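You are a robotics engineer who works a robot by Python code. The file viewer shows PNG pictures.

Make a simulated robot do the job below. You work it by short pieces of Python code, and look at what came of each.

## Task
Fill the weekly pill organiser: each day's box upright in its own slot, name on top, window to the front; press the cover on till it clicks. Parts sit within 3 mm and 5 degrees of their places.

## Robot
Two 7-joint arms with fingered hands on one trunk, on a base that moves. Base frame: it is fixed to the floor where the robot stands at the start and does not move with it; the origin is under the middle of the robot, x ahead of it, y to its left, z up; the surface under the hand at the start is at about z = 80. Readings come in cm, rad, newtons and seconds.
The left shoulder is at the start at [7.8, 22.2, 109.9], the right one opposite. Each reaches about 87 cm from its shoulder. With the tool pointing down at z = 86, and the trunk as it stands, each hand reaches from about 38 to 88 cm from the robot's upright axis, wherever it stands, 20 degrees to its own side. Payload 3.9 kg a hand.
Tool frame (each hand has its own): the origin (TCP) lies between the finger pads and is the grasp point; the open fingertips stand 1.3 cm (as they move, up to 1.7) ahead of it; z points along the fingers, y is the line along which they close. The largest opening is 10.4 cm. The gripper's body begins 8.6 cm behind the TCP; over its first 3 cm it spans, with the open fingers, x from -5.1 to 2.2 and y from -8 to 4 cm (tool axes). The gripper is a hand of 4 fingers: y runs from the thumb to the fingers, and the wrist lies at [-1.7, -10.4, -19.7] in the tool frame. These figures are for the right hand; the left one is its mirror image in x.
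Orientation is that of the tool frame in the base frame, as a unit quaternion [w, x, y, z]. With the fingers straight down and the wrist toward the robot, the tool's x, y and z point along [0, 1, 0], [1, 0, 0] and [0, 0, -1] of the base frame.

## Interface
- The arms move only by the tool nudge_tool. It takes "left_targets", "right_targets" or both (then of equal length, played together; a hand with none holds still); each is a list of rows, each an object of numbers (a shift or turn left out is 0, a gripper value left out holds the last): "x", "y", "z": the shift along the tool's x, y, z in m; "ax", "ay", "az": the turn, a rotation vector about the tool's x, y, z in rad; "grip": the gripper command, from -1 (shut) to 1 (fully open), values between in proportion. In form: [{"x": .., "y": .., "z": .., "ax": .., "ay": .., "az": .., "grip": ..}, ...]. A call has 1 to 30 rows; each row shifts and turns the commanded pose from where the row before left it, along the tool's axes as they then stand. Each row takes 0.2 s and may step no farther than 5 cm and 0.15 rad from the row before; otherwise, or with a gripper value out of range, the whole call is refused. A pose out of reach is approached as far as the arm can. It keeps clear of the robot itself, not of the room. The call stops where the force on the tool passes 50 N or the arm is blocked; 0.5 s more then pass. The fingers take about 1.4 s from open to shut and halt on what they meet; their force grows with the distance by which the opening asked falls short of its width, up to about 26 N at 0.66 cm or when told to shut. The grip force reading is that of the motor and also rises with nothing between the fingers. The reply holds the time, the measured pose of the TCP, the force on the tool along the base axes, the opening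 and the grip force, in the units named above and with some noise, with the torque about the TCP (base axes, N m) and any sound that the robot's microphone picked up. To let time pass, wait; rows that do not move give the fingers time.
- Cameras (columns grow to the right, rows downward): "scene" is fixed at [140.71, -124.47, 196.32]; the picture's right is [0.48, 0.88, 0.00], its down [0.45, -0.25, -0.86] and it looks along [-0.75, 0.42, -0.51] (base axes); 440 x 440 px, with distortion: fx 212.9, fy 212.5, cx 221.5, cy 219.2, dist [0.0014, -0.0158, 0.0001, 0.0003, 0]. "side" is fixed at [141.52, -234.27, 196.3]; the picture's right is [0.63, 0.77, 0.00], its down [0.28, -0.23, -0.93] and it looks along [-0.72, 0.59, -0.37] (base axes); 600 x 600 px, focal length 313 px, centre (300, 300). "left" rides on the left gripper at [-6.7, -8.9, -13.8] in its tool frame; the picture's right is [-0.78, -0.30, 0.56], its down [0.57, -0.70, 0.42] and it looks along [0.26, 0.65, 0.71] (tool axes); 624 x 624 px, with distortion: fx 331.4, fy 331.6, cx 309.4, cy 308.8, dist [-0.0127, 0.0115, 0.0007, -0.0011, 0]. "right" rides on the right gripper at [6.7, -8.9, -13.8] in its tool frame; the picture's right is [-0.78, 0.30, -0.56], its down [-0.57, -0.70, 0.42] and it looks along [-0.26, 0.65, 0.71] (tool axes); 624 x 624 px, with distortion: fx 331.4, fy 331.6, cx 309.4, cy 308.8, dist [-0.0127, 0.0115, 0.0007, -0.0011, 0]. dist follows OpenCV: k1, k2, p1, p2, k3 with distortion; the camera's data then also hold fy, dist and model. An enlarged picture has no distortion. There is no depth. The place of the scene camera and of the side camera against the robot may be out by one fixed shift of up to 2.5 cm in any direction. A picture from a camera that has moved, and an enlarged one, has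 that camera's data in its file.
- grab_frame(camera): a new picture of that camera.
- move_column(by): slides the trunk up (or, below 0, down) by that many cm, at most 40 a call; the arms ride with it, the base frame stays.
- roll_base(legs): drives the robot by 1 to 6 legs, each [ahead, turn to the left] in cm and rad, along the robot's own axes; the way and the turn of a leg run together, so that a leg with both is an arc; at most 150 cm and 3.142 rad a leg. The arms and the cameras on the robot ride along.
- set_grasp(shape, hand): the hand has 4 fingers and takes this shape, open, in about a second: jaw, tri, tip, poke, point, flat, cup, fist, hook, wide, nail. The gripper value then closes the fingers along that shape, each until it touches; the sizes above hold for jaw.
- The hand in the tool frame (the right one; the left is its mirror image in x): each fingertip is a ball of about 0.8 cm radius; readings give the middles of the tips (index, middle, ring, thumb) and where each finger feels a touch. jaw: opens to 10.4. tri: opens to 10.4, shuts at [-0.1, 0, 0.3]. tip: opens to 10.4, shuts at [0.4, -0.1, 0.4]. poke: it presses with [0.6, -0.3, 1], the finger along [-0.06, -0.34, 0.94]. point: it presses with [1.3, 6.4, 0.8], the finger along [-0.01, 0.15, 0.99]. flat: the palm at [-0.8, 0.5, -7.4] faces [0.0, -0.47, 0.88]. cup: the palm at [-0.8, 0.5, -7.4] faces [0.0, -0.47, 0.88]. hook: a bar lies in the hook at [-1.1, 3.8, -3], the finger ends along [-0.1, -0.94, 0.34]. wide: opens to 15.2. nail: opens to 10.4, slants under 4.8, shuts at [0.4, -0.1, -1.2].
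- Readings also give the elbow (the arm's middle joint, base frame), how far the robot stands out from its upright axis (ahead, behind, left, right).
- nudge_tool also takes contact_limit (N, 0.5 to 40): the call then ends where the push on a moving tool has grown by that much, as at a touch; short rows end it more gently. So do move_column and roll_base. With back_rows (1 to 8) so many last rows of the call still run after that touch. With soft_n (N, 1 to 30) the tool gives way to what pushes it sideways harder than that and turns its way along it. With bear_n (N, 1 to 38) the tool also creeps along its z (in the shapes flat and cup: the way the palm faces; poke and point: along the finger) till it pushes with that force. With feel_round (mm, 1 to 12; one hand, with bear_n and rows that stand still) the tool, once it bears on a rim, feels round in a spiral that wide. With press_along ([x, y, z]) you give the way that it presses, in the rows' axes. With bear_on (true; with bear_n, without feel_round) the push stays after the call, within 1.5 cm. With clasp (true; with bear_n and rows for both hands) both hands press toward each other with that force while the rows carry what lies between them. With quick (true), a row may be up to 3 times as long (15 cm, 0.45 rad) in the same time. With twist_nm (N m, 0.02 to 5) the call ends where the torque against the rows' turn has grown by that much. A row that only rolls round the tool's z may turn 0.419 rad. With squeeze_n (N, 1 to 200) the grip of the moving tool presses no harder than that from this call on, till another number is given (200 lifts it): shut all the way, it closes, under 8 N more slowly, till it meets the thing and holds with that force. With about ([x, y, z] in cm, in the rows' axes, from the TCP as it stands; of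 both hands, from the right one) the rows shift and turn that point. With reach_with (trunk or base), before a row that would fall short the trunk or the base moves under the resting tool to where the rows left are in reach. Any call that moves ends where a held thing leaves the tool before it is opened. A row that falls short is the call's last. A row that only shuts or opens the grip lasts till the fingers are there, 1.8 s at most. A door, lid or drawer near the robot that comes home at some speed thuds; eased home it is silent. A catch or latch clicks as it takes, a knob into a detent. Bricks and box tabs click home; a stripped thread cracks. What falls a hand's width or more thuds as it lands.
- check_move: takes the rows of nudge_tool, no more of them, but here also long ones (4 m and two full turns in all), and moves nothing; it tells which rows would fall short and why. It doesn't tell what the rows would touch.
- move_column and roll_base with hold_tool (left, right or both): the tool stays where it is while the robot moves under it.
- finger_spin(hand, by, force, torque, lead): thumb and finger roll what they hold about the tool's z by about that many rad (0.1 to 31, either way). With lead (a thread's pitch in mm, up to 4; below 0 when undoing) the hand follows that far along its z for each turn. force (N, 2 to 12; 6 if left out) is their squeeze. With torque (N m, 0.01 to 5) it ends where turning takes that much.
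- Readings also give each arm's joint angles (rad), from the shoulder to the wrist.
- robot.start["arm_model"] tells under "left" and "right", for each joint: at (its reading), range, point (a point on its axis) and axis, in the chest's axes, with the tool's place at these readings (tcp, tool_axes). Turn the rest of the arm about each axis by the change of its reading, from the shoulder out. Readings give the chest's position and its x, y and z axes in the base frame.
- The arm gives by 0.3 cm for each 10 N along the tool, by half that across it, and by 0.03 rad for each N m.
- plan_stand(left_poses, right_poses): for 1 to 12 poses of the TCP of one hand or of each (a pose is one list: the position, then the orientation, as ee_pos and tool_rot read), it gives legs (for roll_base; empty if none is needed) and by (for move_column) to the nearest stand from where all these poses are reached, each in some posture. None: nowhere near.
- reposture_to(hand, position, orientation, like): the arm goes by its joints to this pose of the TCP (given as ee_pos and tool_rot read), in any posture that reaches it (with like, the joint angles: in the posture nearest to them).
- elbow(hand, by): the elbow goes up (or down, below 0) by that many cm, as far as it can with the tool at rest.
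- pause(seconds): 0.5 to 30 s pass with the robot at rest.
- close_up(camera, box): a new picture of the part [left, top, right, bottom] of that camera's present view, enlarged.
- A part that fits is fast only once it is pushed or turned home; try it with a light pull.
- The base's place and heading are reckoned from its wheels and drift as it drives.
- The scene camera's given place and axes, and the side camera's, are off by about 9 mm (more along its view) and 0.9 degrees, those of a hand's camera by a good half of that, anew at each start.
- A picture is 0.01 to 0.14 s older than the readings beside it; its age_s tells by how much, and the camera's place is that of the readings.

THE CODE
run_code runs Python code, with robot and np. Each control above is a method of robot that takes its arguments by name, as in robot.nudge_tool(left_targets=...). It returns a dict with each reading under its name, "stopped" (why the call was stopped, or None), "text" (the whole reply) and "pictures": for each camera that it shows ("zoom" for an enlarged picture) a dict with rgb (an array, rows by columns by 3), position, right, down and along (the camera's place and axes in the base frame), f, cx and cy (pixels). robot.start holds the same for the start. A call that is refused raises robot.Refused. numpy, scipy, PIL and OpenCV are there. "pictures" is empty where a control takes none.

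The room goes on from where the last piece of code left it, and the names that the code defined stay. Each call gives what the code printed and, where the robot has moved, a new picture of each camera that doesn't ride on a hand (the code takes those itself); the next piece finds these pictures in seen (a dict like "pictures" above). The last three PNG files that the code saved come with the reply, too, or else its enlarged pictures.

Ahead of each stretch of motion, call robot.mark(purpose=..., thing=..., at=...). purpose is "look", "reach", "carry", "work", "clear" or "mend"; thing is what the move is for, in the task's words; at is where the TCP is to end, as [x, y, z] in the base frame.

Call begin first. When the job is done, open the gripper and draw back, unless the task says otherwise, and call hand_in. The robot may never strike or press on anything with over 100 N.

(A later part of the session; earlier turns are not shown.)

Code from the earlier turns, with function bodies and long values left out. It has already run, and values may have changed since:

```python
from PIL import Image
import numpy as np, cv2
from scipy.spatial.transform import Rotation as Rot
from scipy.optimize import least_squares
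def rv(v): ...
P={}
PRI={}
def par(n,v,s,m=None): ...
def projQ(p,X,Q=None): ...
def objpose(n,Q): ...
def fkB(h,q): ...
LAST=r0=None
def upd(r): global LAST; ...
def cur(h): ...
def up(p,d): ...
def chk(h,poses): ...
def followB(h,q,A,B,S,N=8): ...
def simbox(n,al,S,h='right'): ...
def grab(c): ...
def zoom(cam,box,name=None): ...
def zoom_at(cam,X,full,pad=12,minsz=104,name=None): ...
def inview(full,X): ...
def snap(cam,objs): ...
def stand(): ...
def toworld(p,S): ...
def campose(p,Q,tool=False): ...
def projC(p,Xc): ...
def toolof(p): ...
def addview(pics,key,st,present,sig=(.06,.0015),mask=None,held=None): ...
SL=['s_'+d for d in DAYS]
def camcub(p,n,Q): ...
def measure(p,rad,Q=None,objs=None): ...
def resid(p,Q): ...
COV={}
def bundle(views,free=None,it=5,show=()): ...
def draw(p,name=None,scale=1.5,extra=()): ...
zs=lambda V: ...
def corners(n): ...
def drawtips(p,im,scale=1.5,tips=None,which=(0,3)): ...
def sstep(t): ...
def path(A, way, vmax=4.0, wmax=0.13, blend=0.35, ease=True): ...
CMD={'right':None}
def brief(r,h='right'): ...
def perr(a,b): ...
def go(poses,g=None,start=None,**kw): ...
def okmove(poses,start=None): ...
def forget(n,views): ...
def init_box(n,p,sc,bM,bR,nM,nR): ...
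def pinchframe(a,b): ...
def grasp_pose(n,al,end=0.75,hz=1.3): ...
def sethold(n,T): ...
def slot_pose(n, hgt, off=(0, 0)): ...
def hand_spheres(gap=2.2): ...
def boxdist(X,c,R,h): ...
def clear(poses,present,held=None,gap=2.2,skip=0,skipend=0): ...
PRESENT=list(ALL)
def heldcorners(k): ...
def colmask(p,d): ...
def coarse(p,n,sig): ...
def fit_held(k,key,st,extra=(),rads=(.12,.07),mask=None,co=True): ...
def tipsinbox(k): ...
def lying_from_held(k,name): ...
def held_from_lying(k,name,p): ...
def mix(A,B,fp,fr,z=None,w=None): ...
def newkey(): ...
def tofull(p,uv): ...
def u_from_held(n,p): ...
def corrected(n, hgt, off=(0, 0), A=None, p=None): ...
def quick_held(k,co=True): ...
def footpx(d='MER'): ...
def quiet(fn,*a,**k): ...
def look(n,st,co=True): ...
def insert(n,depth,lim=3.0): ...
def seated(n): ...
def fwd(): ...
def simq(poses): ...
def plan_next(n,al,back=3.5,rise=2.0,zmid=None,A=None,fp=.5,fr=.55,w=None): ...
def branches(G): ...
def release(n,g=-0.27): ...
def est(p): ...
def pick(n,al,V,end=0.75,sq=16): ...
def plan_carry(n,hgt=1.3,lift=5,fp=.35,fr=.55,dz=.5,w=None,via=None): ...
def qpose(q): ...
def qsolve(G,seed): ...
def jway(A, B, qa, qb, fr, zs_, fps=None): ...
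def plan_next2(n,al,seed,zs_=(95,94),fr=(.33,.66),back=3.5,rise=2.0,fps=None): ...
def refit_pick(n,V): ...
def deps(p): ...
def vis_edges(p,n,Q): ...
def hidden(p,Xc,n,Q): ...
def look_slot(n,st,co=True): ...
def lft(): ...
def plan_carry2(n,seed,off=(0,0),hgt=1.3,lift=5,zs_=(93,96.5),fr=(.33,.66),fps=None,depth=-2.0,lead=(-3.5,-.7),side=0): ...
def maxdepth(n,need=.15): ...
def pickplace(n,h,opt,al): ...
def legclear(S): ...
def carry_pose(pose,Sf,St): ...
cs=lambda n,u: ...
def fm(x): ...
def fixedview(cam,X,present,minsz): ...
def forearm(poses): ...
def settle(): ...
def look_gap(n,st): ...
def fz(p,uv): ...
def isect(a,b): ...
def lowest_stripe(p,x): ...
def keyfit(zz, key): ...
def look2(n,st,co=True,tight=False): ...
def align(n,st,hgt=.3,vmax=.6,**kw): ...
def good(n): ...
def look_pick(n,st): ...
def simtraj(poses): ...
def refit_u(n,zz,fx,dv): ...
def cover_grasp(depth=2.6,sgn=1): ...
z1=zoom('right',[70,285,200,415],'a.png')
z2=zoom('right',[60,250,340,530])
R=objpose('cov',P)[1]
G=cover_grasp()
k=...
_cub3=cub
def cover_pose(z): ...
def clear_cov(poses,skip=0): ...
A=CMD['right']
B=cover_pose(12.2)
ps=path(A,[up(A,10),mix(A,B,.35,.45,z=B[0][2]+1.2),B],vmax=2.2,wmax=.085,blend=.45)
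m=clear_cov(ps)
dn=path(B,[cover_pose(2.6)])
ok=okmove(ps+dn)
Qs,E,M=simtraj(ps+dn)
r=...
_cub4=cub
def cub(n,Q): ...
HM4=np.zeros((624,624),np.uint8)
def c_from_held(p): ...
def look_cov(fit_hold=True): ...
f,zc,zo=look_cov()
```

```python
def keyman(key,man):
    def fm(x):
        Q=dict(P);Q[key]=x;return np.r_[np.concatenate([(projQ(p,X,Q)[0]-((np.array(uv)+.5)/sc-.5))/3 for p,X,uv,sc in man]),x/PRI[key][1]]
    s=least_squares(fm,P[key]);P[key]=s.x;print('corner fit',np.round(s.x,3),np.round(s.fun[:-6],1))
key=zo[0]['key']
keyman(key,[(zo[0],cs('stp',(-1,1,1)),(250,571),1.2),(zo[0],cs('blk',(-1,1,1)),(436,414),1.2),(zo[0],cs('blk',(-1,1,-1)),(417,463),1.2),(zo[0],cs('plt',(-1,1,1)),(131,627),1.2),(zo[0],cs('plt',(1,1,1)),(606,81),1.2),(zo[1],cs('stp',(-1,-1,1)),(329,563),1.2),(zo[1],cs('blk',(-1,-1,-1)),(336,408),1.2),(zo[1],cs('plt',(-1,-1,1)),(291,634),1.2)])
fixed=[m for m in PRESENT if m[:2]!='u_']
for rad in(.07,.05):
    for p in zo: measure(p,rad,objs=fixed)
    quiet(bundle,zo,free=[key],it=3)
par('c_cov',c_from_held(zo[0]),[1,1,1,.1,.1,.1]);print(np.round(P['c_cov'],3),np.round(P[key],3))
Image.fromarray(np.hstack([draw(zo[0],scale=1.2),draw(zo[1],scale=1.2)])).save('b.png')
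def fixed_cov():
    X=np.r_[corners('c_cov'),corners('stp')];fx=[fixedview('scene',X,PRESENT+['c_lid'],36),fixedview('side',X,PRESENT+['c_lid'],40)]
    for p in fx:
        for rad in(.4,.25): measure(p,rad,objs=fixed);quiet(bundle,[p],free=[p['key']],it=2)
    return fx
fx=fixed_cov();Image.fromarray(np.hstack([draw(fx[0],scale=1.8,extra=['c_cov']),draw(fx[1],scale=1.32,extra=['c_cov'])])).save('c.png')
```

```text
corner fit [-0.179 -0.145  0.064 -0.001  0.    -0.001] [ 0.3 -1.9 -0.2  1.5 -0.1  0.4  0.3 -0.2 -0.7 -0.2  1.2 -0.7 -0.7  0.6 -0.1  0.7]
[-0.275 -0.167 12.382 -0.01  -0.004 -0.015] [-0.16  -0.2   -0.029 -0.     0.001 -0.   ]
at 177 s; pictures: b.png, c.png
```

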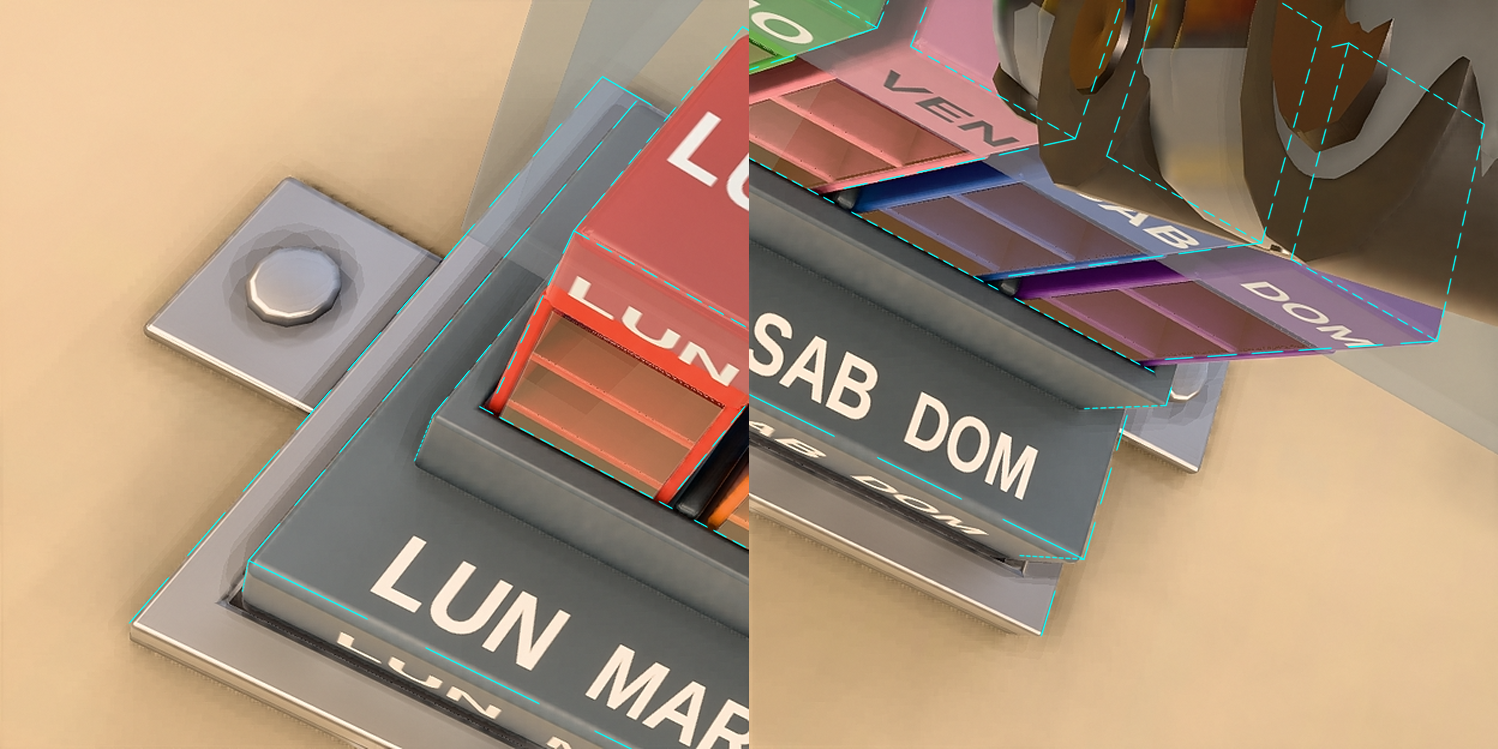

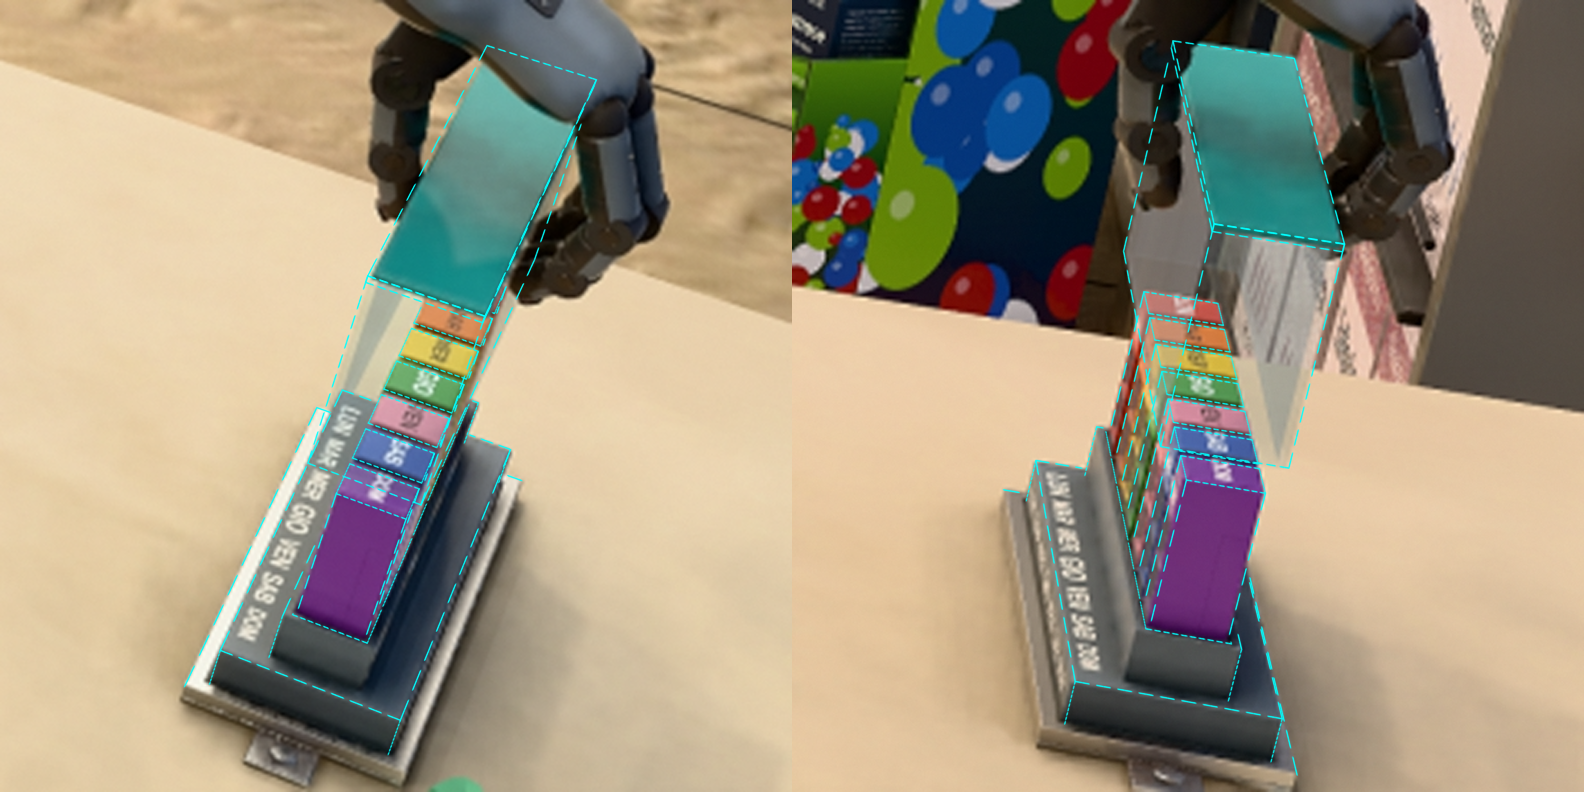

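```python
def cov_to(z,off=(0,0),A=None):
    A=A or CMD['right'];c,R,h=cub('c_cov',P);Q=dict(P);Q['c_cov']=np.array([off[0],off[1],z,0,0,0]);c2,R2,_=cub('c_cov',Q);dR=R2@R.T;return c2+dR@(A[0]-c),dR@A[1]
ps=[mix(CMD['right'],cov_to(11.6),t,t) for t in(.5,1)]+[cov_to(z) for z in np.linspace(11.1,5.2,13)]
kprev=P[key].copy()
r=go(ps,contact_limit=3)
def look_cov(k0):
    key=newkey();f=grab('right')
    zc=[zoom('right',[80,205,260,385]),zoom('right',[340,400,490,550]),zoom('right',[80,200,400,520])]
    Xs=corners('plt');Xb=corners('blk');sel=lambda X,s:X[((X-objpose('org',P)[0])@lft()*s>0)&((X-objpose('org',P)[0])@fwd()<0)]
    zo=[zoom_at('right',np.r_[sel(Xs,s),sel(Xb,s)],f,pad=22) for s in(1,-1)]+[zoom_at('right',np.r_[Xs,Xb],f,pad=8)]
    addview(zc+zo,key,'st2',PRESENT,mask=HM4,held='h_lid',sig=(.2,.003));P[key]=k0.copy()
    for p in zc: p['present']=['h_cov']
    for rad in(.1,.06):
        for p in zc: measure(p,rad)
        quiet(bundle,zc,free=['h_cov'],it=3)
    for rad in(.15,.08,.05):
        for p in zo: measure(p,rad,objs=['stp','plt']+SL)
        quiet(bundle,zo,free=[key],it=3)
    par('c_cov',c_from_held(zo[0]),[1,1,1,.1,.1,.1]);print('rim fwd,left,height',np.round(P['c_cov'][:3],2),'tilt',np.round(P['c_cov'][3:],3),'hold',np.round(P['h_cov']-PRI['h_cov'][0],3),'key',np.round(P[key],3),np.round(COV[key],3))
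    return f,zc,zo
f,zc,zo=look_cov(kprev)
Image.fromarray(np.hstack([draw(zo[0],scale=1.25,extra=['h_cov']),draw(zo[1],scale=1.25,extra=['h_cov'])])).save('b.png')
Image.fromarray(np.hstack([zo[0]['rgb'],zo[1]['rgb']])).save('a.png')
```

```text
t 180.4 stop None pos [70.7, 14.16, 91.9] F [-0.2, -0.3, 0.0] gap 3.35 grip 20.0 q [0.54, 1.04, -1.32, 1.91, 0.12, -1.12, 1.79]
    right_touch : [[0.9, 1.89, 0.43], [-1.14, 1.95, 0.38], [-3.06, 1.83, -0.08], [-0.02, -2.24, 0.33]]
    right joints allow a turn about the tool's z of : [1.745, -6.283]
   err [-0.03  0.1   0.24] [ 0.003 -0.002 -0.005]
rim fwd,left,height [-0.1   0.09  5.21] tilt [ 0.    -0.003 -0.006] hold [-0.035 -0.057 -0.004 -0.012 -0.004 -0.013] key [-0.241 -0.215  0.144  0.    -0.    -0.001] [0.025 0.033 0.031 0.003 0.003 0.001]
at 180 s; pictures: scene, side, b.png, a.png
```

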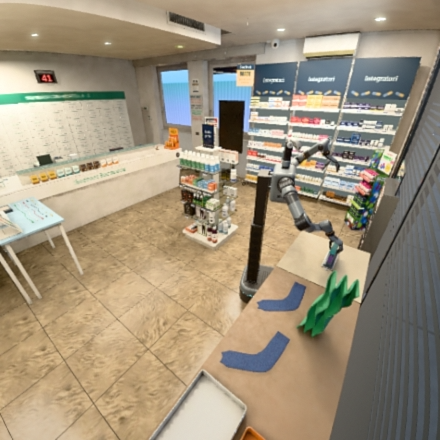

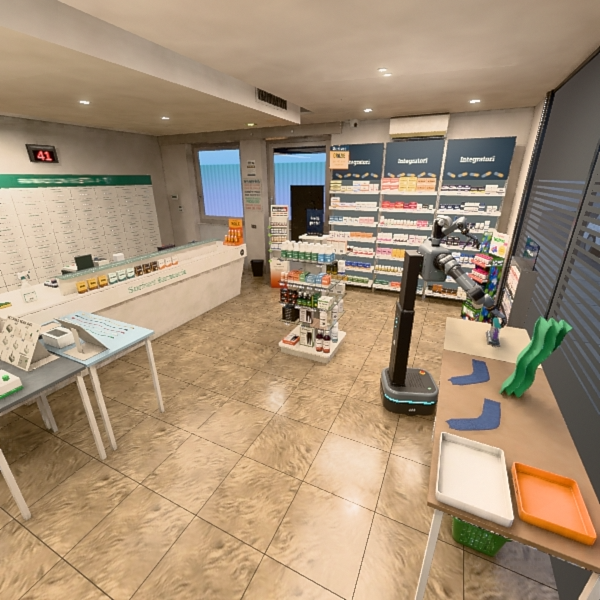

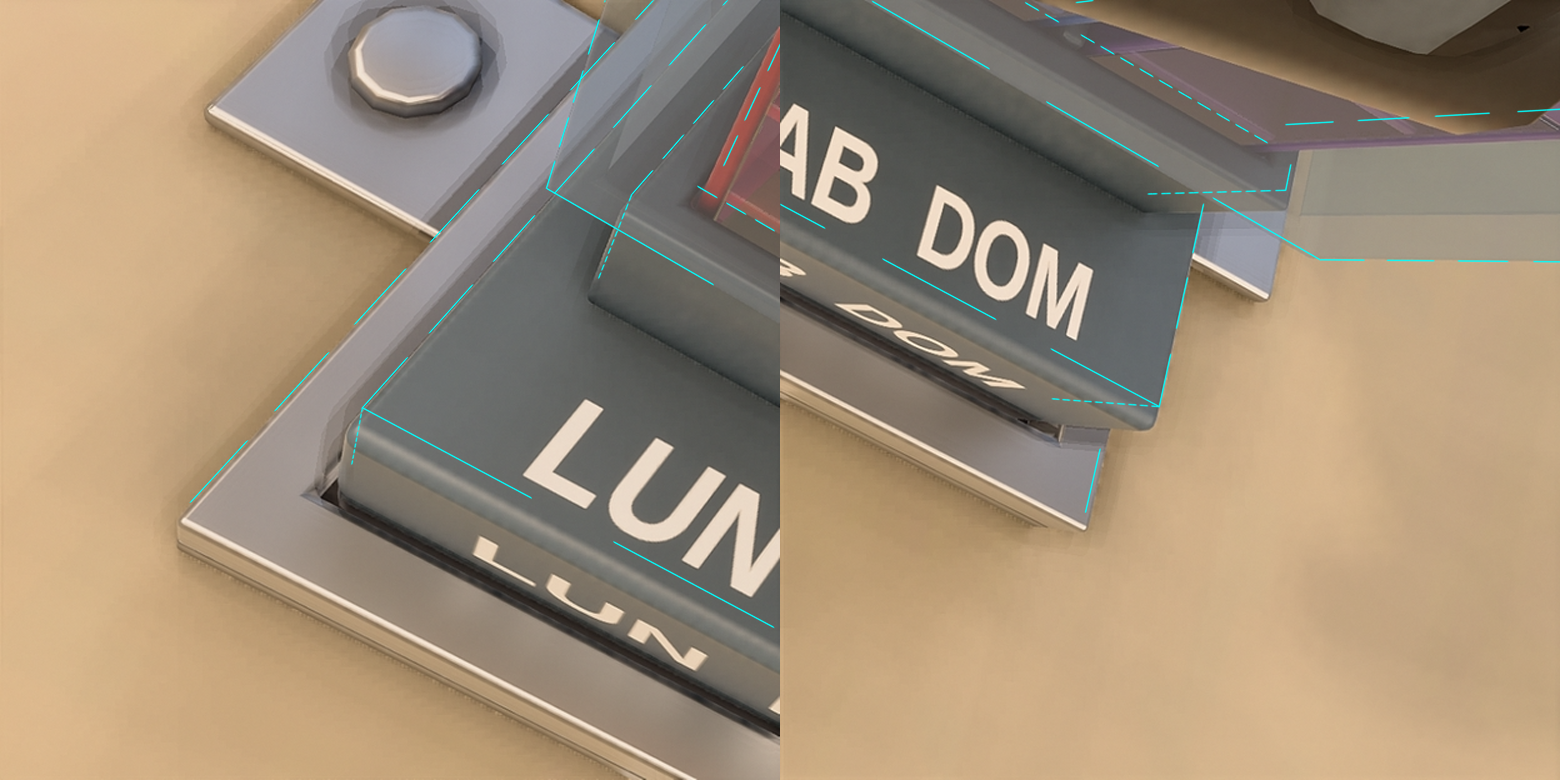

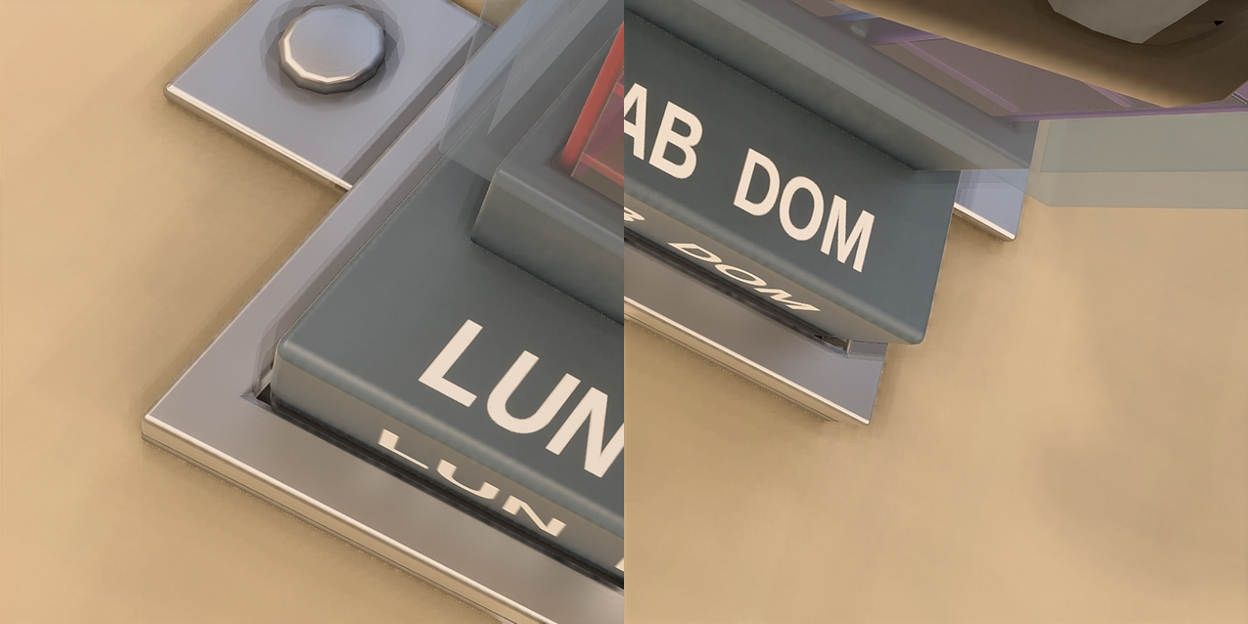

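```python
key=zo[0]['key']
keyman(key,[(zo[0],cs('stp',(-1,1,1)),(344,436),1.25),(zo[0],cs('blk',(-1,1,-1)),(589,298),1.25),(zo[0],cs('blk',(-1,1,1)),(616,218),1.25),(zo[0],cs('plt',(-1,1,1)),(177,520),1.25),(zo[1],cs('stp',(-1,-1,1)),(374,431),1.25),(zo[1],cs('blk',(-1,-1,-1)),(368,211),1.25),(zo[1],cs('blk',(-1,-1,1)),(507,210),1.25),(zo[1],cs('plt',(-1,-1,1)),(307,529),1.25)])
print(np.round(c_from_held(zo[0]),3))
for rad in(.05,.04):
    for p in zo: measure(p,rad,objs=fixed)
    quiet(bundle,zo,free=[key],it=3)
par('c_cov',c_from_held(zo[0]),[1,1,1,.1,.1,.1]);print(np.round(P['c_cov'],3),np.round(P[key],3))
Image.fromarray(np.hstack([draw(zo[0],scale=1.25,extra=['h_cov']),draw(zo[1],scale=1.25,extra=['h_cov'])])).save('b.png')
fx=fixed_cov();Image.fromarray(np.hstack([draw(fx[0],scale=1.8,extra=['c_cov']),draw(fx[1],scale=1.32,extra=['c_cov'])])).save('c.png')
```

```text
corner fit [-0.072 -0.104  0.122 -0.     0.002 -0.002] [ 0.9 -1.4 -0.8  0.1  0.4 -0.4 -0.4  1.3  1.2 -1.  -0.2  0.5 -0.4  0.2 -0.7  0.8]
[ 0.083  0.12   5.185  0.    -0.001 -0.008]
[ 0.063  0.103  5.139  0.    -0.002 -0.006] [-0.094 -0.131  0.076  0.     0.    -0.   ]
at 180 s; pictures: b.png, c.png
```

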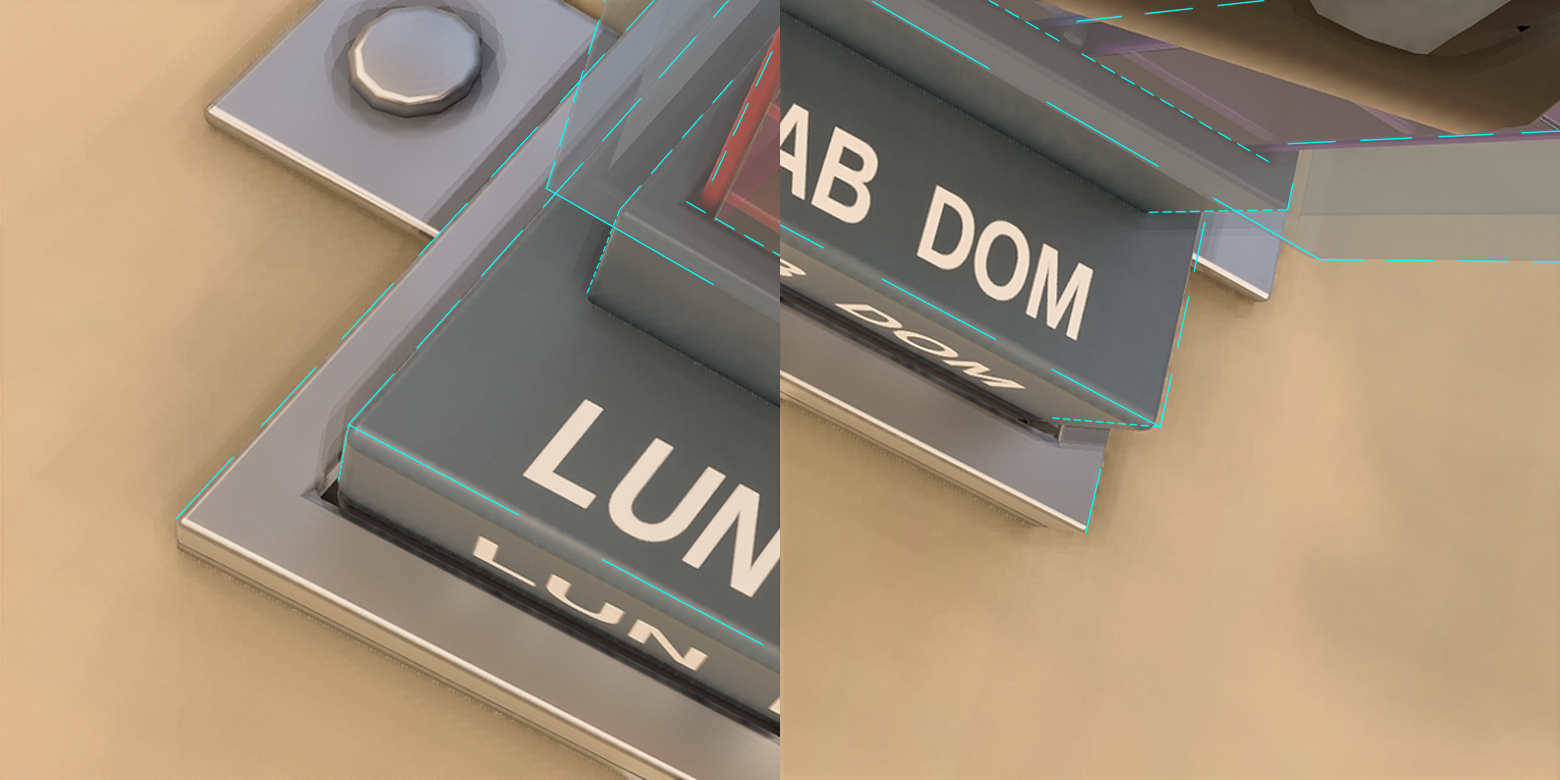

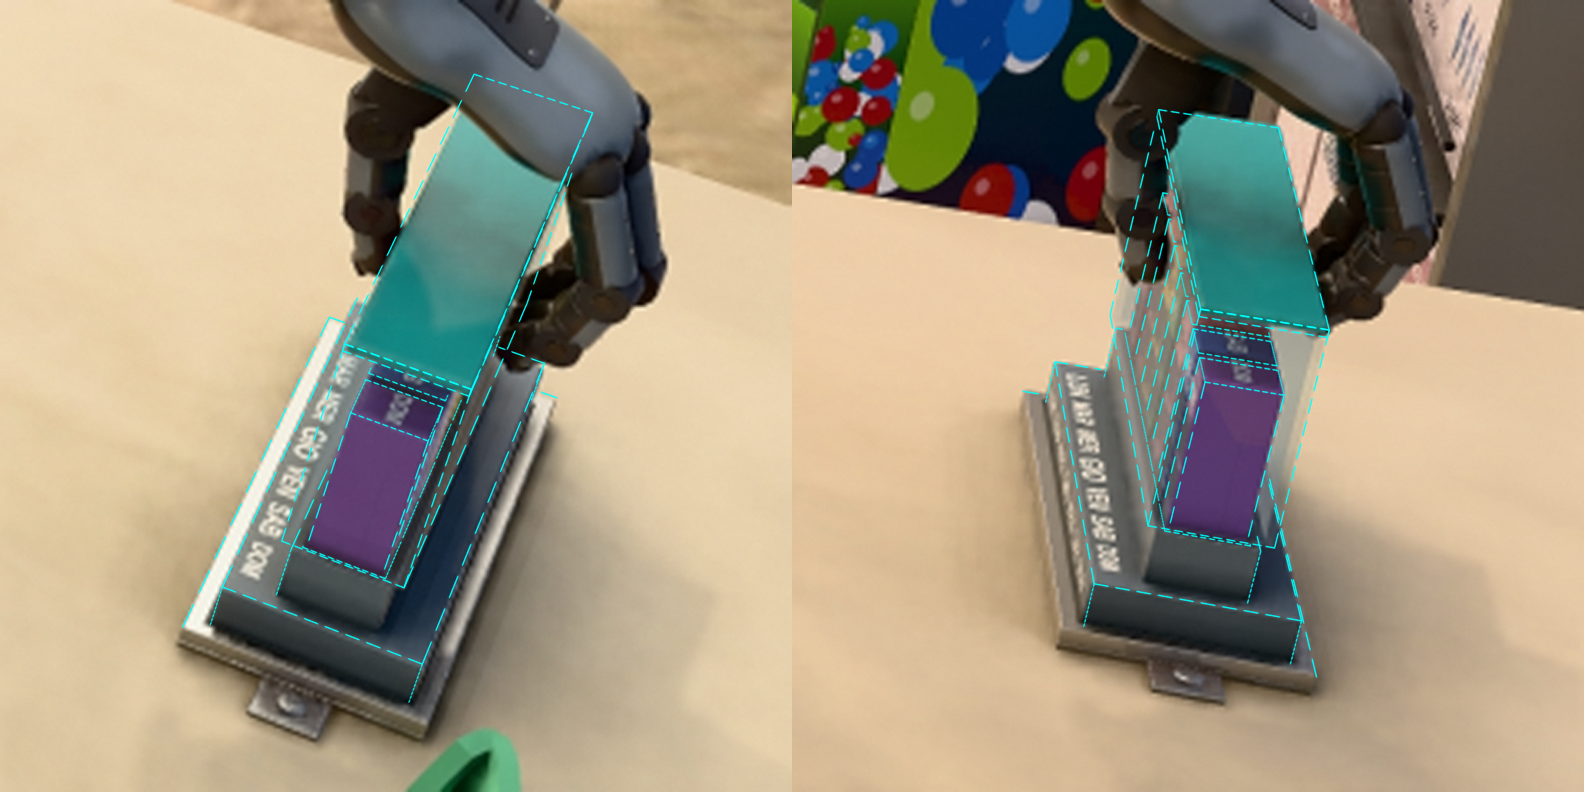

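```python
print(CMD['right'])
print(cur('right'))
print(P['c_cov'])
print({k:v for k,v in LAST.items() if k not in ('pictures','text')})
```

```text
(array([70.726, 14.062, 91.66 ]), array([[-0.432,  0.902, -0.008],
       [ 0.902,  0.433,  0.007],
       [ 0.01 , -0.004, -1.   ]]))
(array([70.7 , 14.16, 91.9 ]), array([[-0.428,  0.904, -0.005],
       [ 0.904,  0.428,  0.01 ],
       [ 0.012, -0.   , -1.   ]]))
[ 0.063  0.103  5.139  0.    -0.002 -0.006]
{'stopped': None, 't': 180.4, 'left_ee_pos': [30.61, 42.71, 139.51], 'left_tool_rot': [0.0, 0.388, 0.921, -0.001], 'left_wrist_force': [-0.3, 0.0, 0.0], 'left_ft_torque': [0.0, 0.01, -0.05], 'left_finger_gap': 10.37, 'left_grasp_force': 0.1, 'left_shape': 'jaw', 'left_fingertips': [[-1.18, 5.91, 0.27], [1.16, 5.99, 0.42], [3.56, 6.03, 0.0], [-0.01, -6.0, 0.11]], 'left_joint angles': [0.417, 1.48, 0.367, 2.087, -1.635, 1.745, -2.55], 'left_elbow': [-5.51, 39.73, 138.91], 'right_ee_pos': [70.7, 14.16, 91.9], 'right_tool_rot': [-0.005, 0.535, 0.845, 0.003], 'right_wrist_force': [-0.2, -0.3, 0.0], 'right_ft_torque': [0.0, 0.03, -0.02], 'right_finger_gap': 3.35, 'right_grasp_force': 20.0, 'right_shape': 'jaw', 'right_fingertips': [[0.84, 2.44, 0.37], [-1.04, 2.38, 0.42], [-3.12, 2.32, 0.06], [0.0, -2.74, 0.28]], 'right_touch': [[0.9, 1.89, 0.43], [-1.14, 1.95, 0.38], [-3.06, 1.83, -0.08], [-0.02, -2.24, 0.33]], 'right_joint angles': [0.539, 1.037, -1.319, 1.909, 0.12, -1.124, 1.789], 'right_elbow': [65.58, -23.94, 125.07], "right joints allow a turn about the tool's z of": [1.745, -6.283], 'trunk travel left (down, up)': [-83.8, 10.2], 'robot x, y, heading': [19.74, -6.54, 0.771], 'stands out': [56.8, 24.2, 57.8, 51.3], 'chest position': [19.54, -6.5, 138.4], 'chest axes': [[0.7156, 0.6985, -0.0002], [-0.6985, 0.7156, 0.0],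 [0.0002, 0.0002, 1.0]]}
at 180 s; pictures: none, as the robot has not moved
```

```python
f=grab('right')
from PIL import Image
Image.fromarray(f['rgb']).resize((936,936)).save('/tmp/r.png')
z=zoom('scene',[308,225,353,270],'/tmp/s.png') if False else None
```

```text
at 180 s; pictures: r.png
```

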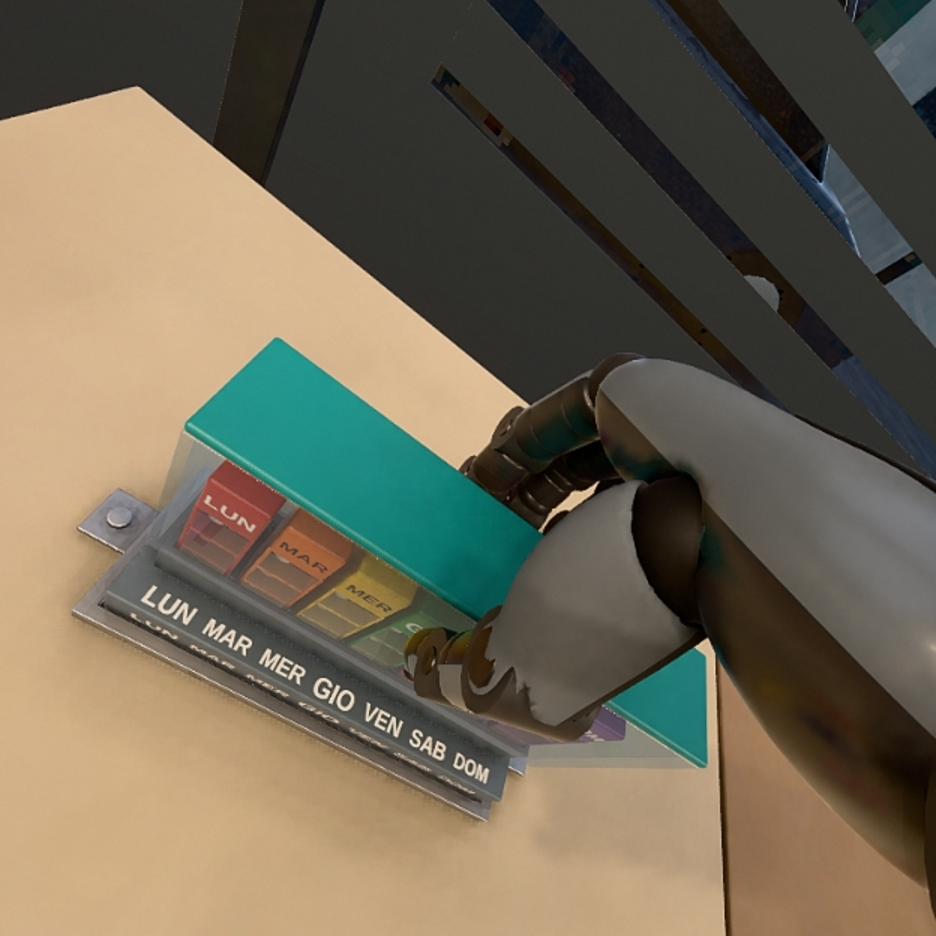

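```python
A0=(CMD['right'][0].copy(),CMD['right'][1].copy()); C0=P['c_cov'].copy()
zs=[5.05,4.85,4.6,4.3,3.9,3.5,3.2,2.95,2.75,2.6]
poses=[cov_to(z,A=A0) for z in zs]
print([np.round(p[0],2).tolist() for p in poses])
robot.mark(purpose='carry',thing='cover',at=[float(v) for v in poses[-1][0]])
r=go(poses,contact_limit=5)
print(r['text'])
```

```text
[[70.72, 13.95, 91.57], [70.72, 13.95, 91.37], [70.72, 13.95, 91.12], [70.72, 13.95, 90.82], [70.72, 13.95, 90.42], [70.72, 13.95, 90.02], [70.72, 13.95, 89.72], [70.72, 13.95, 89.47], [70.72, 13.95, 89.27], [70.72, 13.95, 89.12]]
t 182.7 stop None pos [70.68, 14.15, 89.44] F [-0.1, 0.6, 2.1] gap 3.35 grip 19.8 q [0.52, 1.0, -1.33, 1.83, 0.08, -1.08, 1.8]
    right_touch : [[0.93, 1.82, 0.44], [-1.05, 1.95, 0.35], [-3.14, 1.83, -0.02], [0.03, -2.24, 0.29]]
    right joints allow a turn about the tool's z of : [1.92, -6.283]
   err [-0.04  0.2   0.32] [ 0.004 -0.004 -0.005]
t: 182.7
left_ee_pos: [30.55, 42.67, 139.52]
left_tool_rot: [0.0, 0.388, 0.921, -0.001]
left_wrist_force: [0.3, -0.5, 0.3]
left_ft_torque: [0.0, 0.03, -0.03]
left_finger_gap: 10.37
left_grasp_force: 0.0
left_shape: jaw
left_fingertips: [[-1.18, 5.91, 0.27], [1.16, 5.99, 0.42], [3.56, 6.03, 0.0], [-0.01, -6.0, 0.11]]
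left_joint angles: [0.415, 1.48, 0.368, 2.089, -1.635, 1.745, -2.55]
left_elbow: [-5.51, 39.73, 138.91]
right_ee_pos: [70.68, 14.15, 89.44]
right_tool_rot: [-0.005, 0.532, 0.846, 0.003]
right_wrist_force: [-0.1, 0.6, 2.1]
right_ft_torque: [0.01, 0.05, -0.01]
right_finger_gap: 3.35
right_grasp_force: 19.8
right_shape: jaw
right_fingertips: [[0.84, 2.44, 0.37], [-1.04, 2.38, 0.42], [-3.12, 2.32, 0.06], [0.0, -2.74, 0.28]]
right_touch: [[0.93, 1.82, 0.44], [-1.05, 1.95, 0.35], [-3.14, 1.83, -0.02], [0.03, -2.24, 0.29]]
right_joint angles: [0.517, 0.997, -1.332, 1.834, 0.08, -1.077, 1.796]
right_elbow: [64.64, -23.5, 124.01]
right joints allow a turn about the tool's z of: [1.92, -6.283]
trunk travel left (down, up): [-83.8, 10.2]
robot x, y, heading: [19.74, -6.54, 0.771]
stands out: [56.8, 24.2, 57.8, 50.6]
chest position: [19.51, -6.48, 138.49]
chest axes: [[0.7156, 0.6985, 0.0003], [-0.6985, 0.7156, -0.0002], [-0.0004, -0.0001, 1.0]]
at 183 s; pictures: scene, side
```

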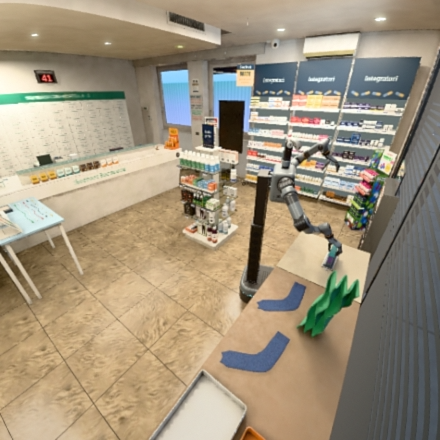

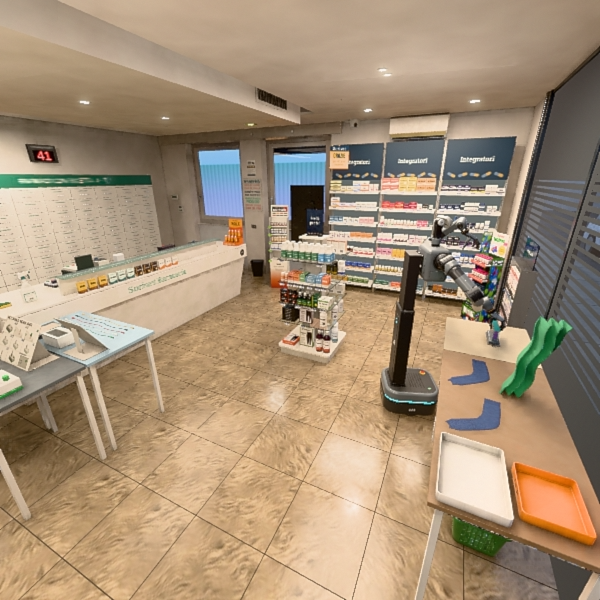

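```python
f=grab('right')
z1=zoom('right',[60,260,220,420],'/tmp/a.png')
z2=zoom('right',[300,430,460,590],'/tmp/b.png')
Image.fromarray(f['rgb']).resize((936,936)).save('/tmp/r.png')
```

```text
at 183 s; pictures: a.png, b.png, r.png
```

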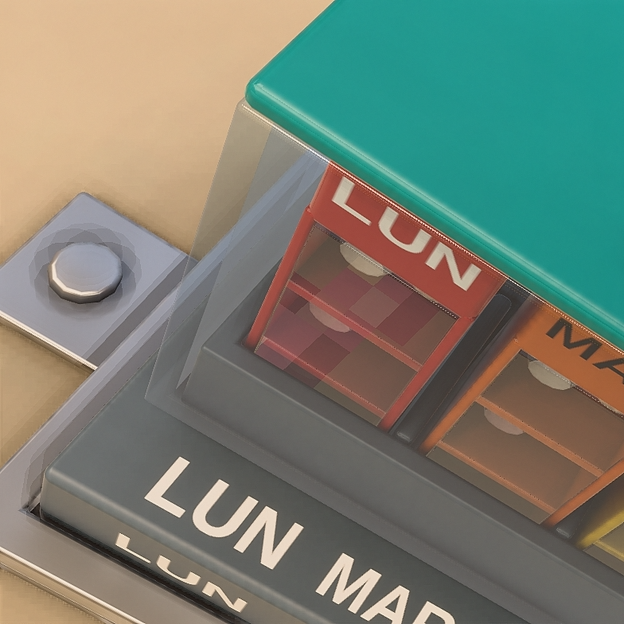

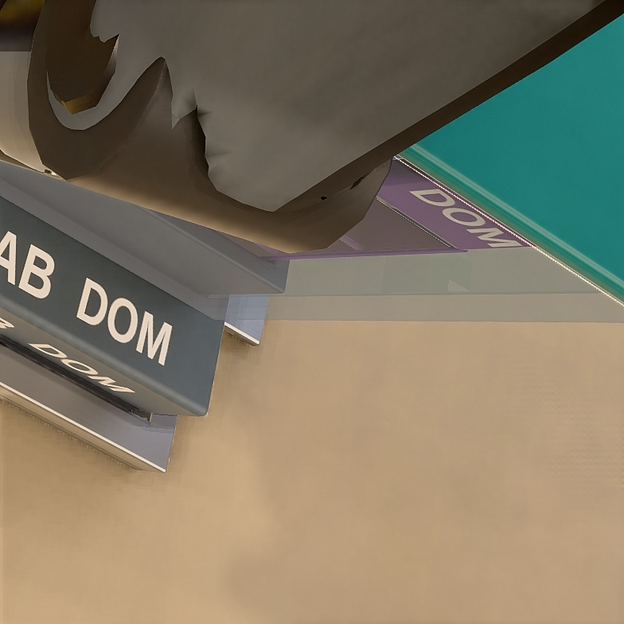

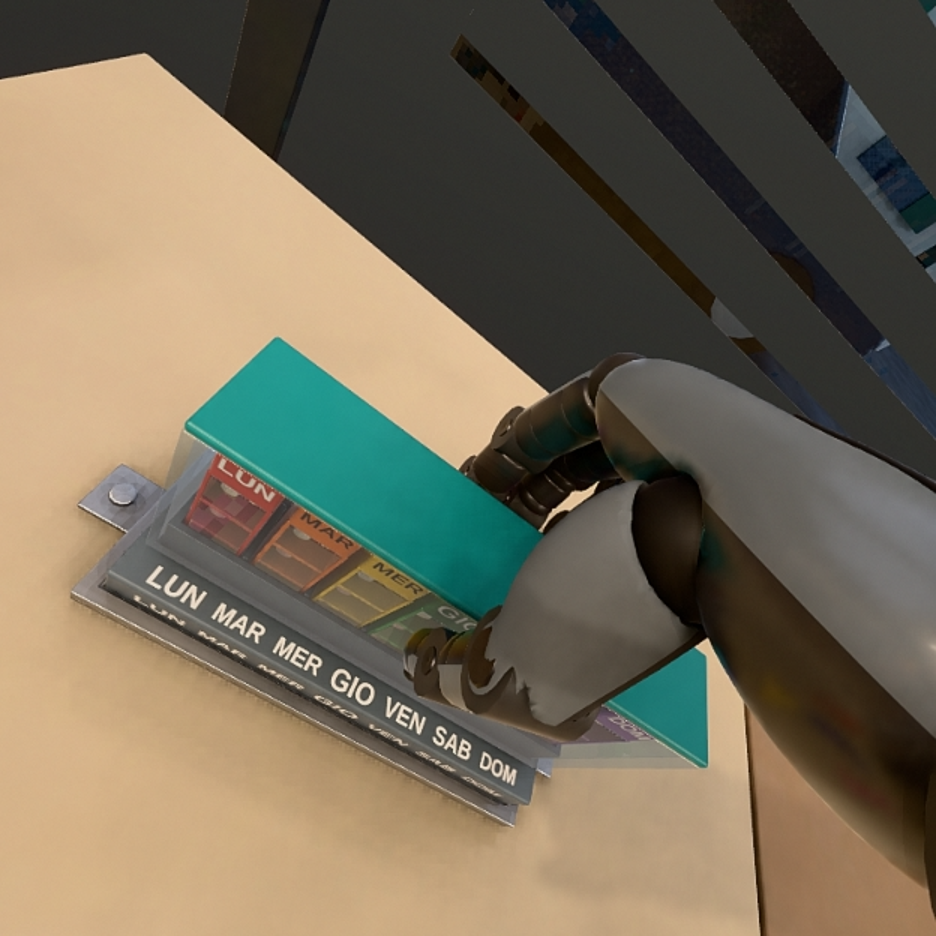

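```python
pz=cur('right')
robot.mark(purpose='work',thing='cover',at=[float(pz[0][0]),float(pz[0][1]),float(pz[0][2]-.25)])
Aprev=CMD['right']
r=upd(robot.nudge_tool(right_targets=[{'z':0.0}]*5,bear_n=20))
CMD['right']=None
print(r['text'])
```

```text
t: 183.9
left_ee_pos: [30.33, 42.53, 139.64]
left_tool_rot: [0.001, 0.388, 0.921, 0.0]
left_wrist_force: [-1.5, 1.3, 0.2]
left_mean force: [0.17, -0.05, 0.14]
left_ft_torque: [-0.01, 0.02, 0.02]
left_finger_gap: 10.37
left_grasp_force: 0.0
left_shape: jaw
left_fingertips: [[-1.18, 5.91, 0.27], [1.16, 5.99, 0.42], [3.56, 6.03, 0.0], [-0.01, -6.0, 0.11]]
left_joint angles: [0.414, 1.478, 0.368, 2.089, -1.635, 1.745, -2.55]
left_elbow: [-5.51, 39.73, 138.91]
right_ee_pos: [70.73, 14.09, 89.29]
right_tool_rot: [-0.004, 0.533, 0.846, 0.007]
right_wrist_force: [-1.0, -4.4, 19.7]
right_mean force: [-1.52, -3.61, 14.61]
right_ft_torque: [-0.14, 0.07, -0.01]
right_finger_gap: 3.37
right_grasp_force: 19.6
right_shape: jaw
right_fingertips: [[0.95, 2.32, 0.46], [-1.16, 2.41, 0.29], [-3.12, 2.32, 0.06], [-0.08, -2.87, 0.21]]
right_touch: [[0.91, 1.81, 0.46], [-1.1, 1.79, 0.31], [-3.17, 1.84, -0.03], [0.01, -2.24, 0.25]]
right_joint angles: [0.513, 0.983, -1.328, 1.815, 0.07, -1.072, 1.798]
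right_elbow: [64.9, -23.47, 123.59]
right joints allow a turn about the tool's z of: [1.92, -6.283]
trunk travel left (down, up): [-83.8, 10.2]
robot x, y, heading: [19.74, -6.54, 0.771]
stands out: [56.8, 24.2, 57.8, 50.3]
chest position: [19.2, -6.79, 138.37]
chest axes: [[0.716, 0.6981, 0.0028], [-0.6981, 0.716, -0.0005], [-0.0024, -0.0016, 1.0]]
heard: snap
at 184 s; pictures: scene, side
```

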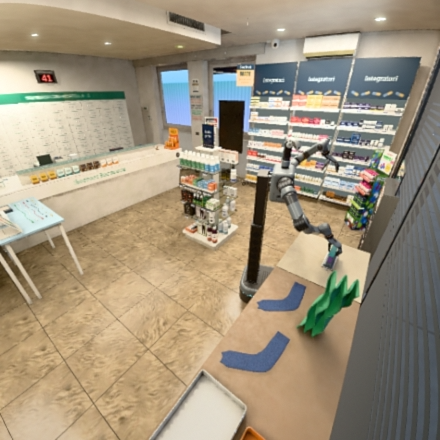

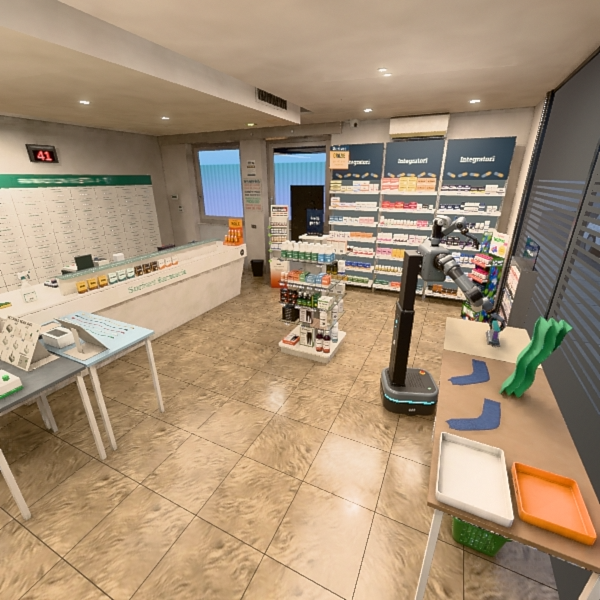

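```python
r=upd(robot.pause(seconds=0.5)); brief(r); print(r['right_mean force'] if 'right_mean force' in r else '')
f_seat=grab('right')
z1s=zoom('right',[60,260,220,420],'/tmp/a.png')
z2s=zoom('right',[300,430,460,590],'/tmp/b.png')
```

```text
t 184.4 stop None pos [70.73, 14.09, 89.29] F [0.0, -5.5, 19.3] gap 3.37 grip 20.2 q [0.51, 0.98, -1.33, 1.82, 0.07, -1.07, 1.8]
    left_mean force : [0.18, 0.07, -0.17]
    right_mean force : [-0.73, -5.45, 19.18]
    right_touch : [[0.88, 1.83, 0.35], [-1.1, 1.78, 0.31], [-3.15, 1.78, -0.08], [0.02, -2.23, 0.25]]
[-0.73, -5.45, 19.18]
at 184 s; pictures: scene, side, a.png, b.png
```

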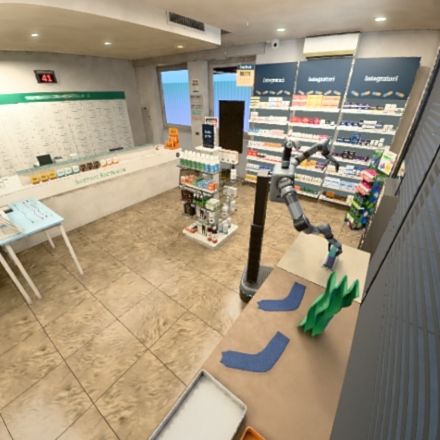

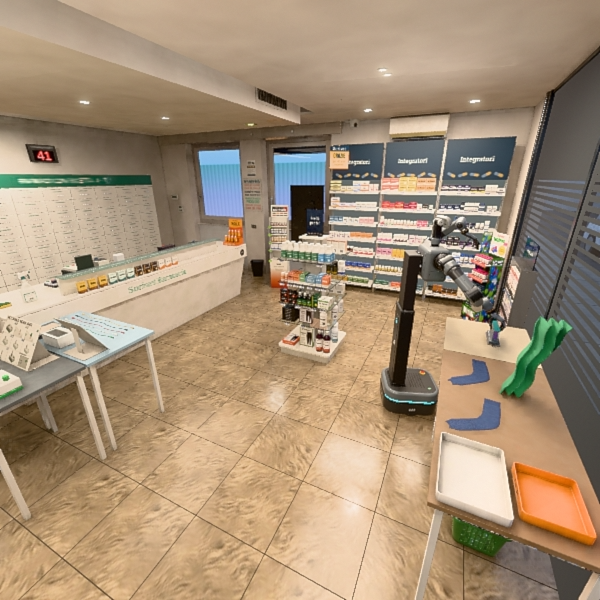

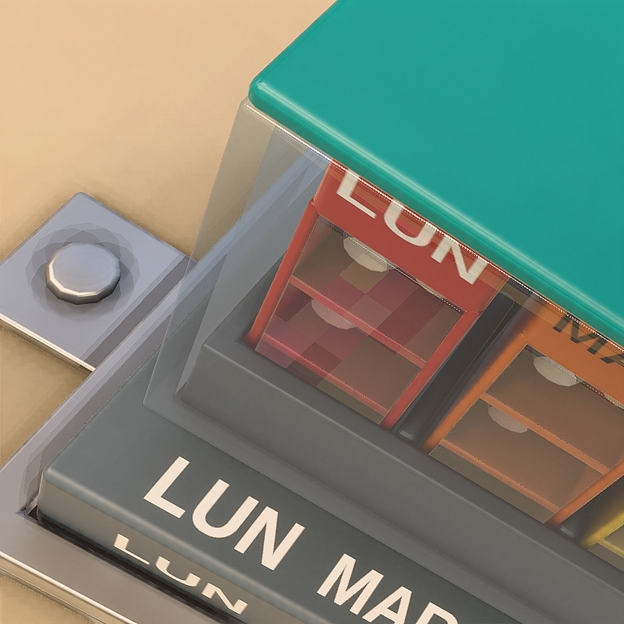

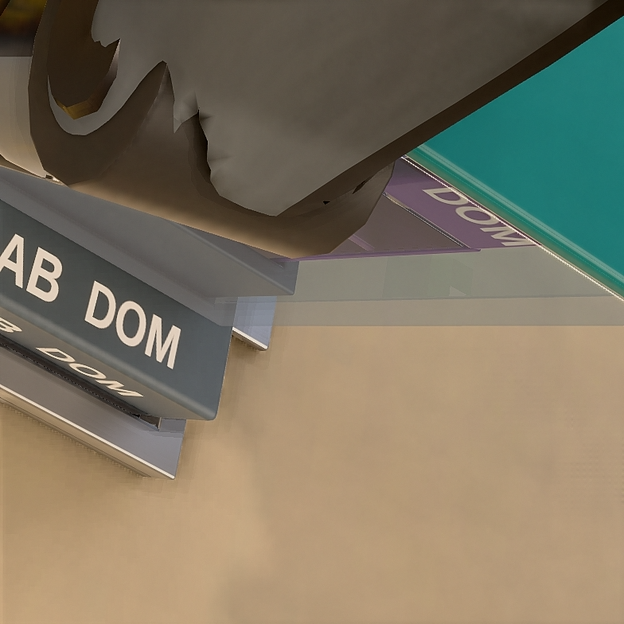

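```python
robot.mark(purpose='work',thing='cover',at=[70.7,14.1,89.5])
r=upd(robot.nudge_tool(right_targets=[{'z':-0.003},{'z':-0.003},{'z':-0.002},{'z':0.},{'z':0.},{'z':0.}]))
brief(r); print(r['chest position'])
z1=zoom('right',[60,260,220,420],'/tmp/a.png')
z2=zoom('right',[300,430,460,590],'/tmp/b.png')
```

```text
t 185.7 stop None pos [70.7, 14.1, 89.4] F [-0.3, -1.0, 3.9] gap 3.39 grip 19.3 q [0.51, 0.99, -1.32, 1.83, 0.08, -1.08, 1.79]
    left_mean force : [-0.09, 0.07, -0.01]
    right_mean force : [-1.04, -1.37, 4.41]
    right_touch : [[0.91, 1.73, 0.34], [-1.13, 1.77, 0.34], [-3.12, 1.77, -0.01], [-0.01, -2.23, 0.11]]
    right joints allow a turn about the tool's z of : [1.92, -6.283]
[19.47, -6.5, 138.39]
at 186 s; pictures: scene, side, a.png, b.png
```

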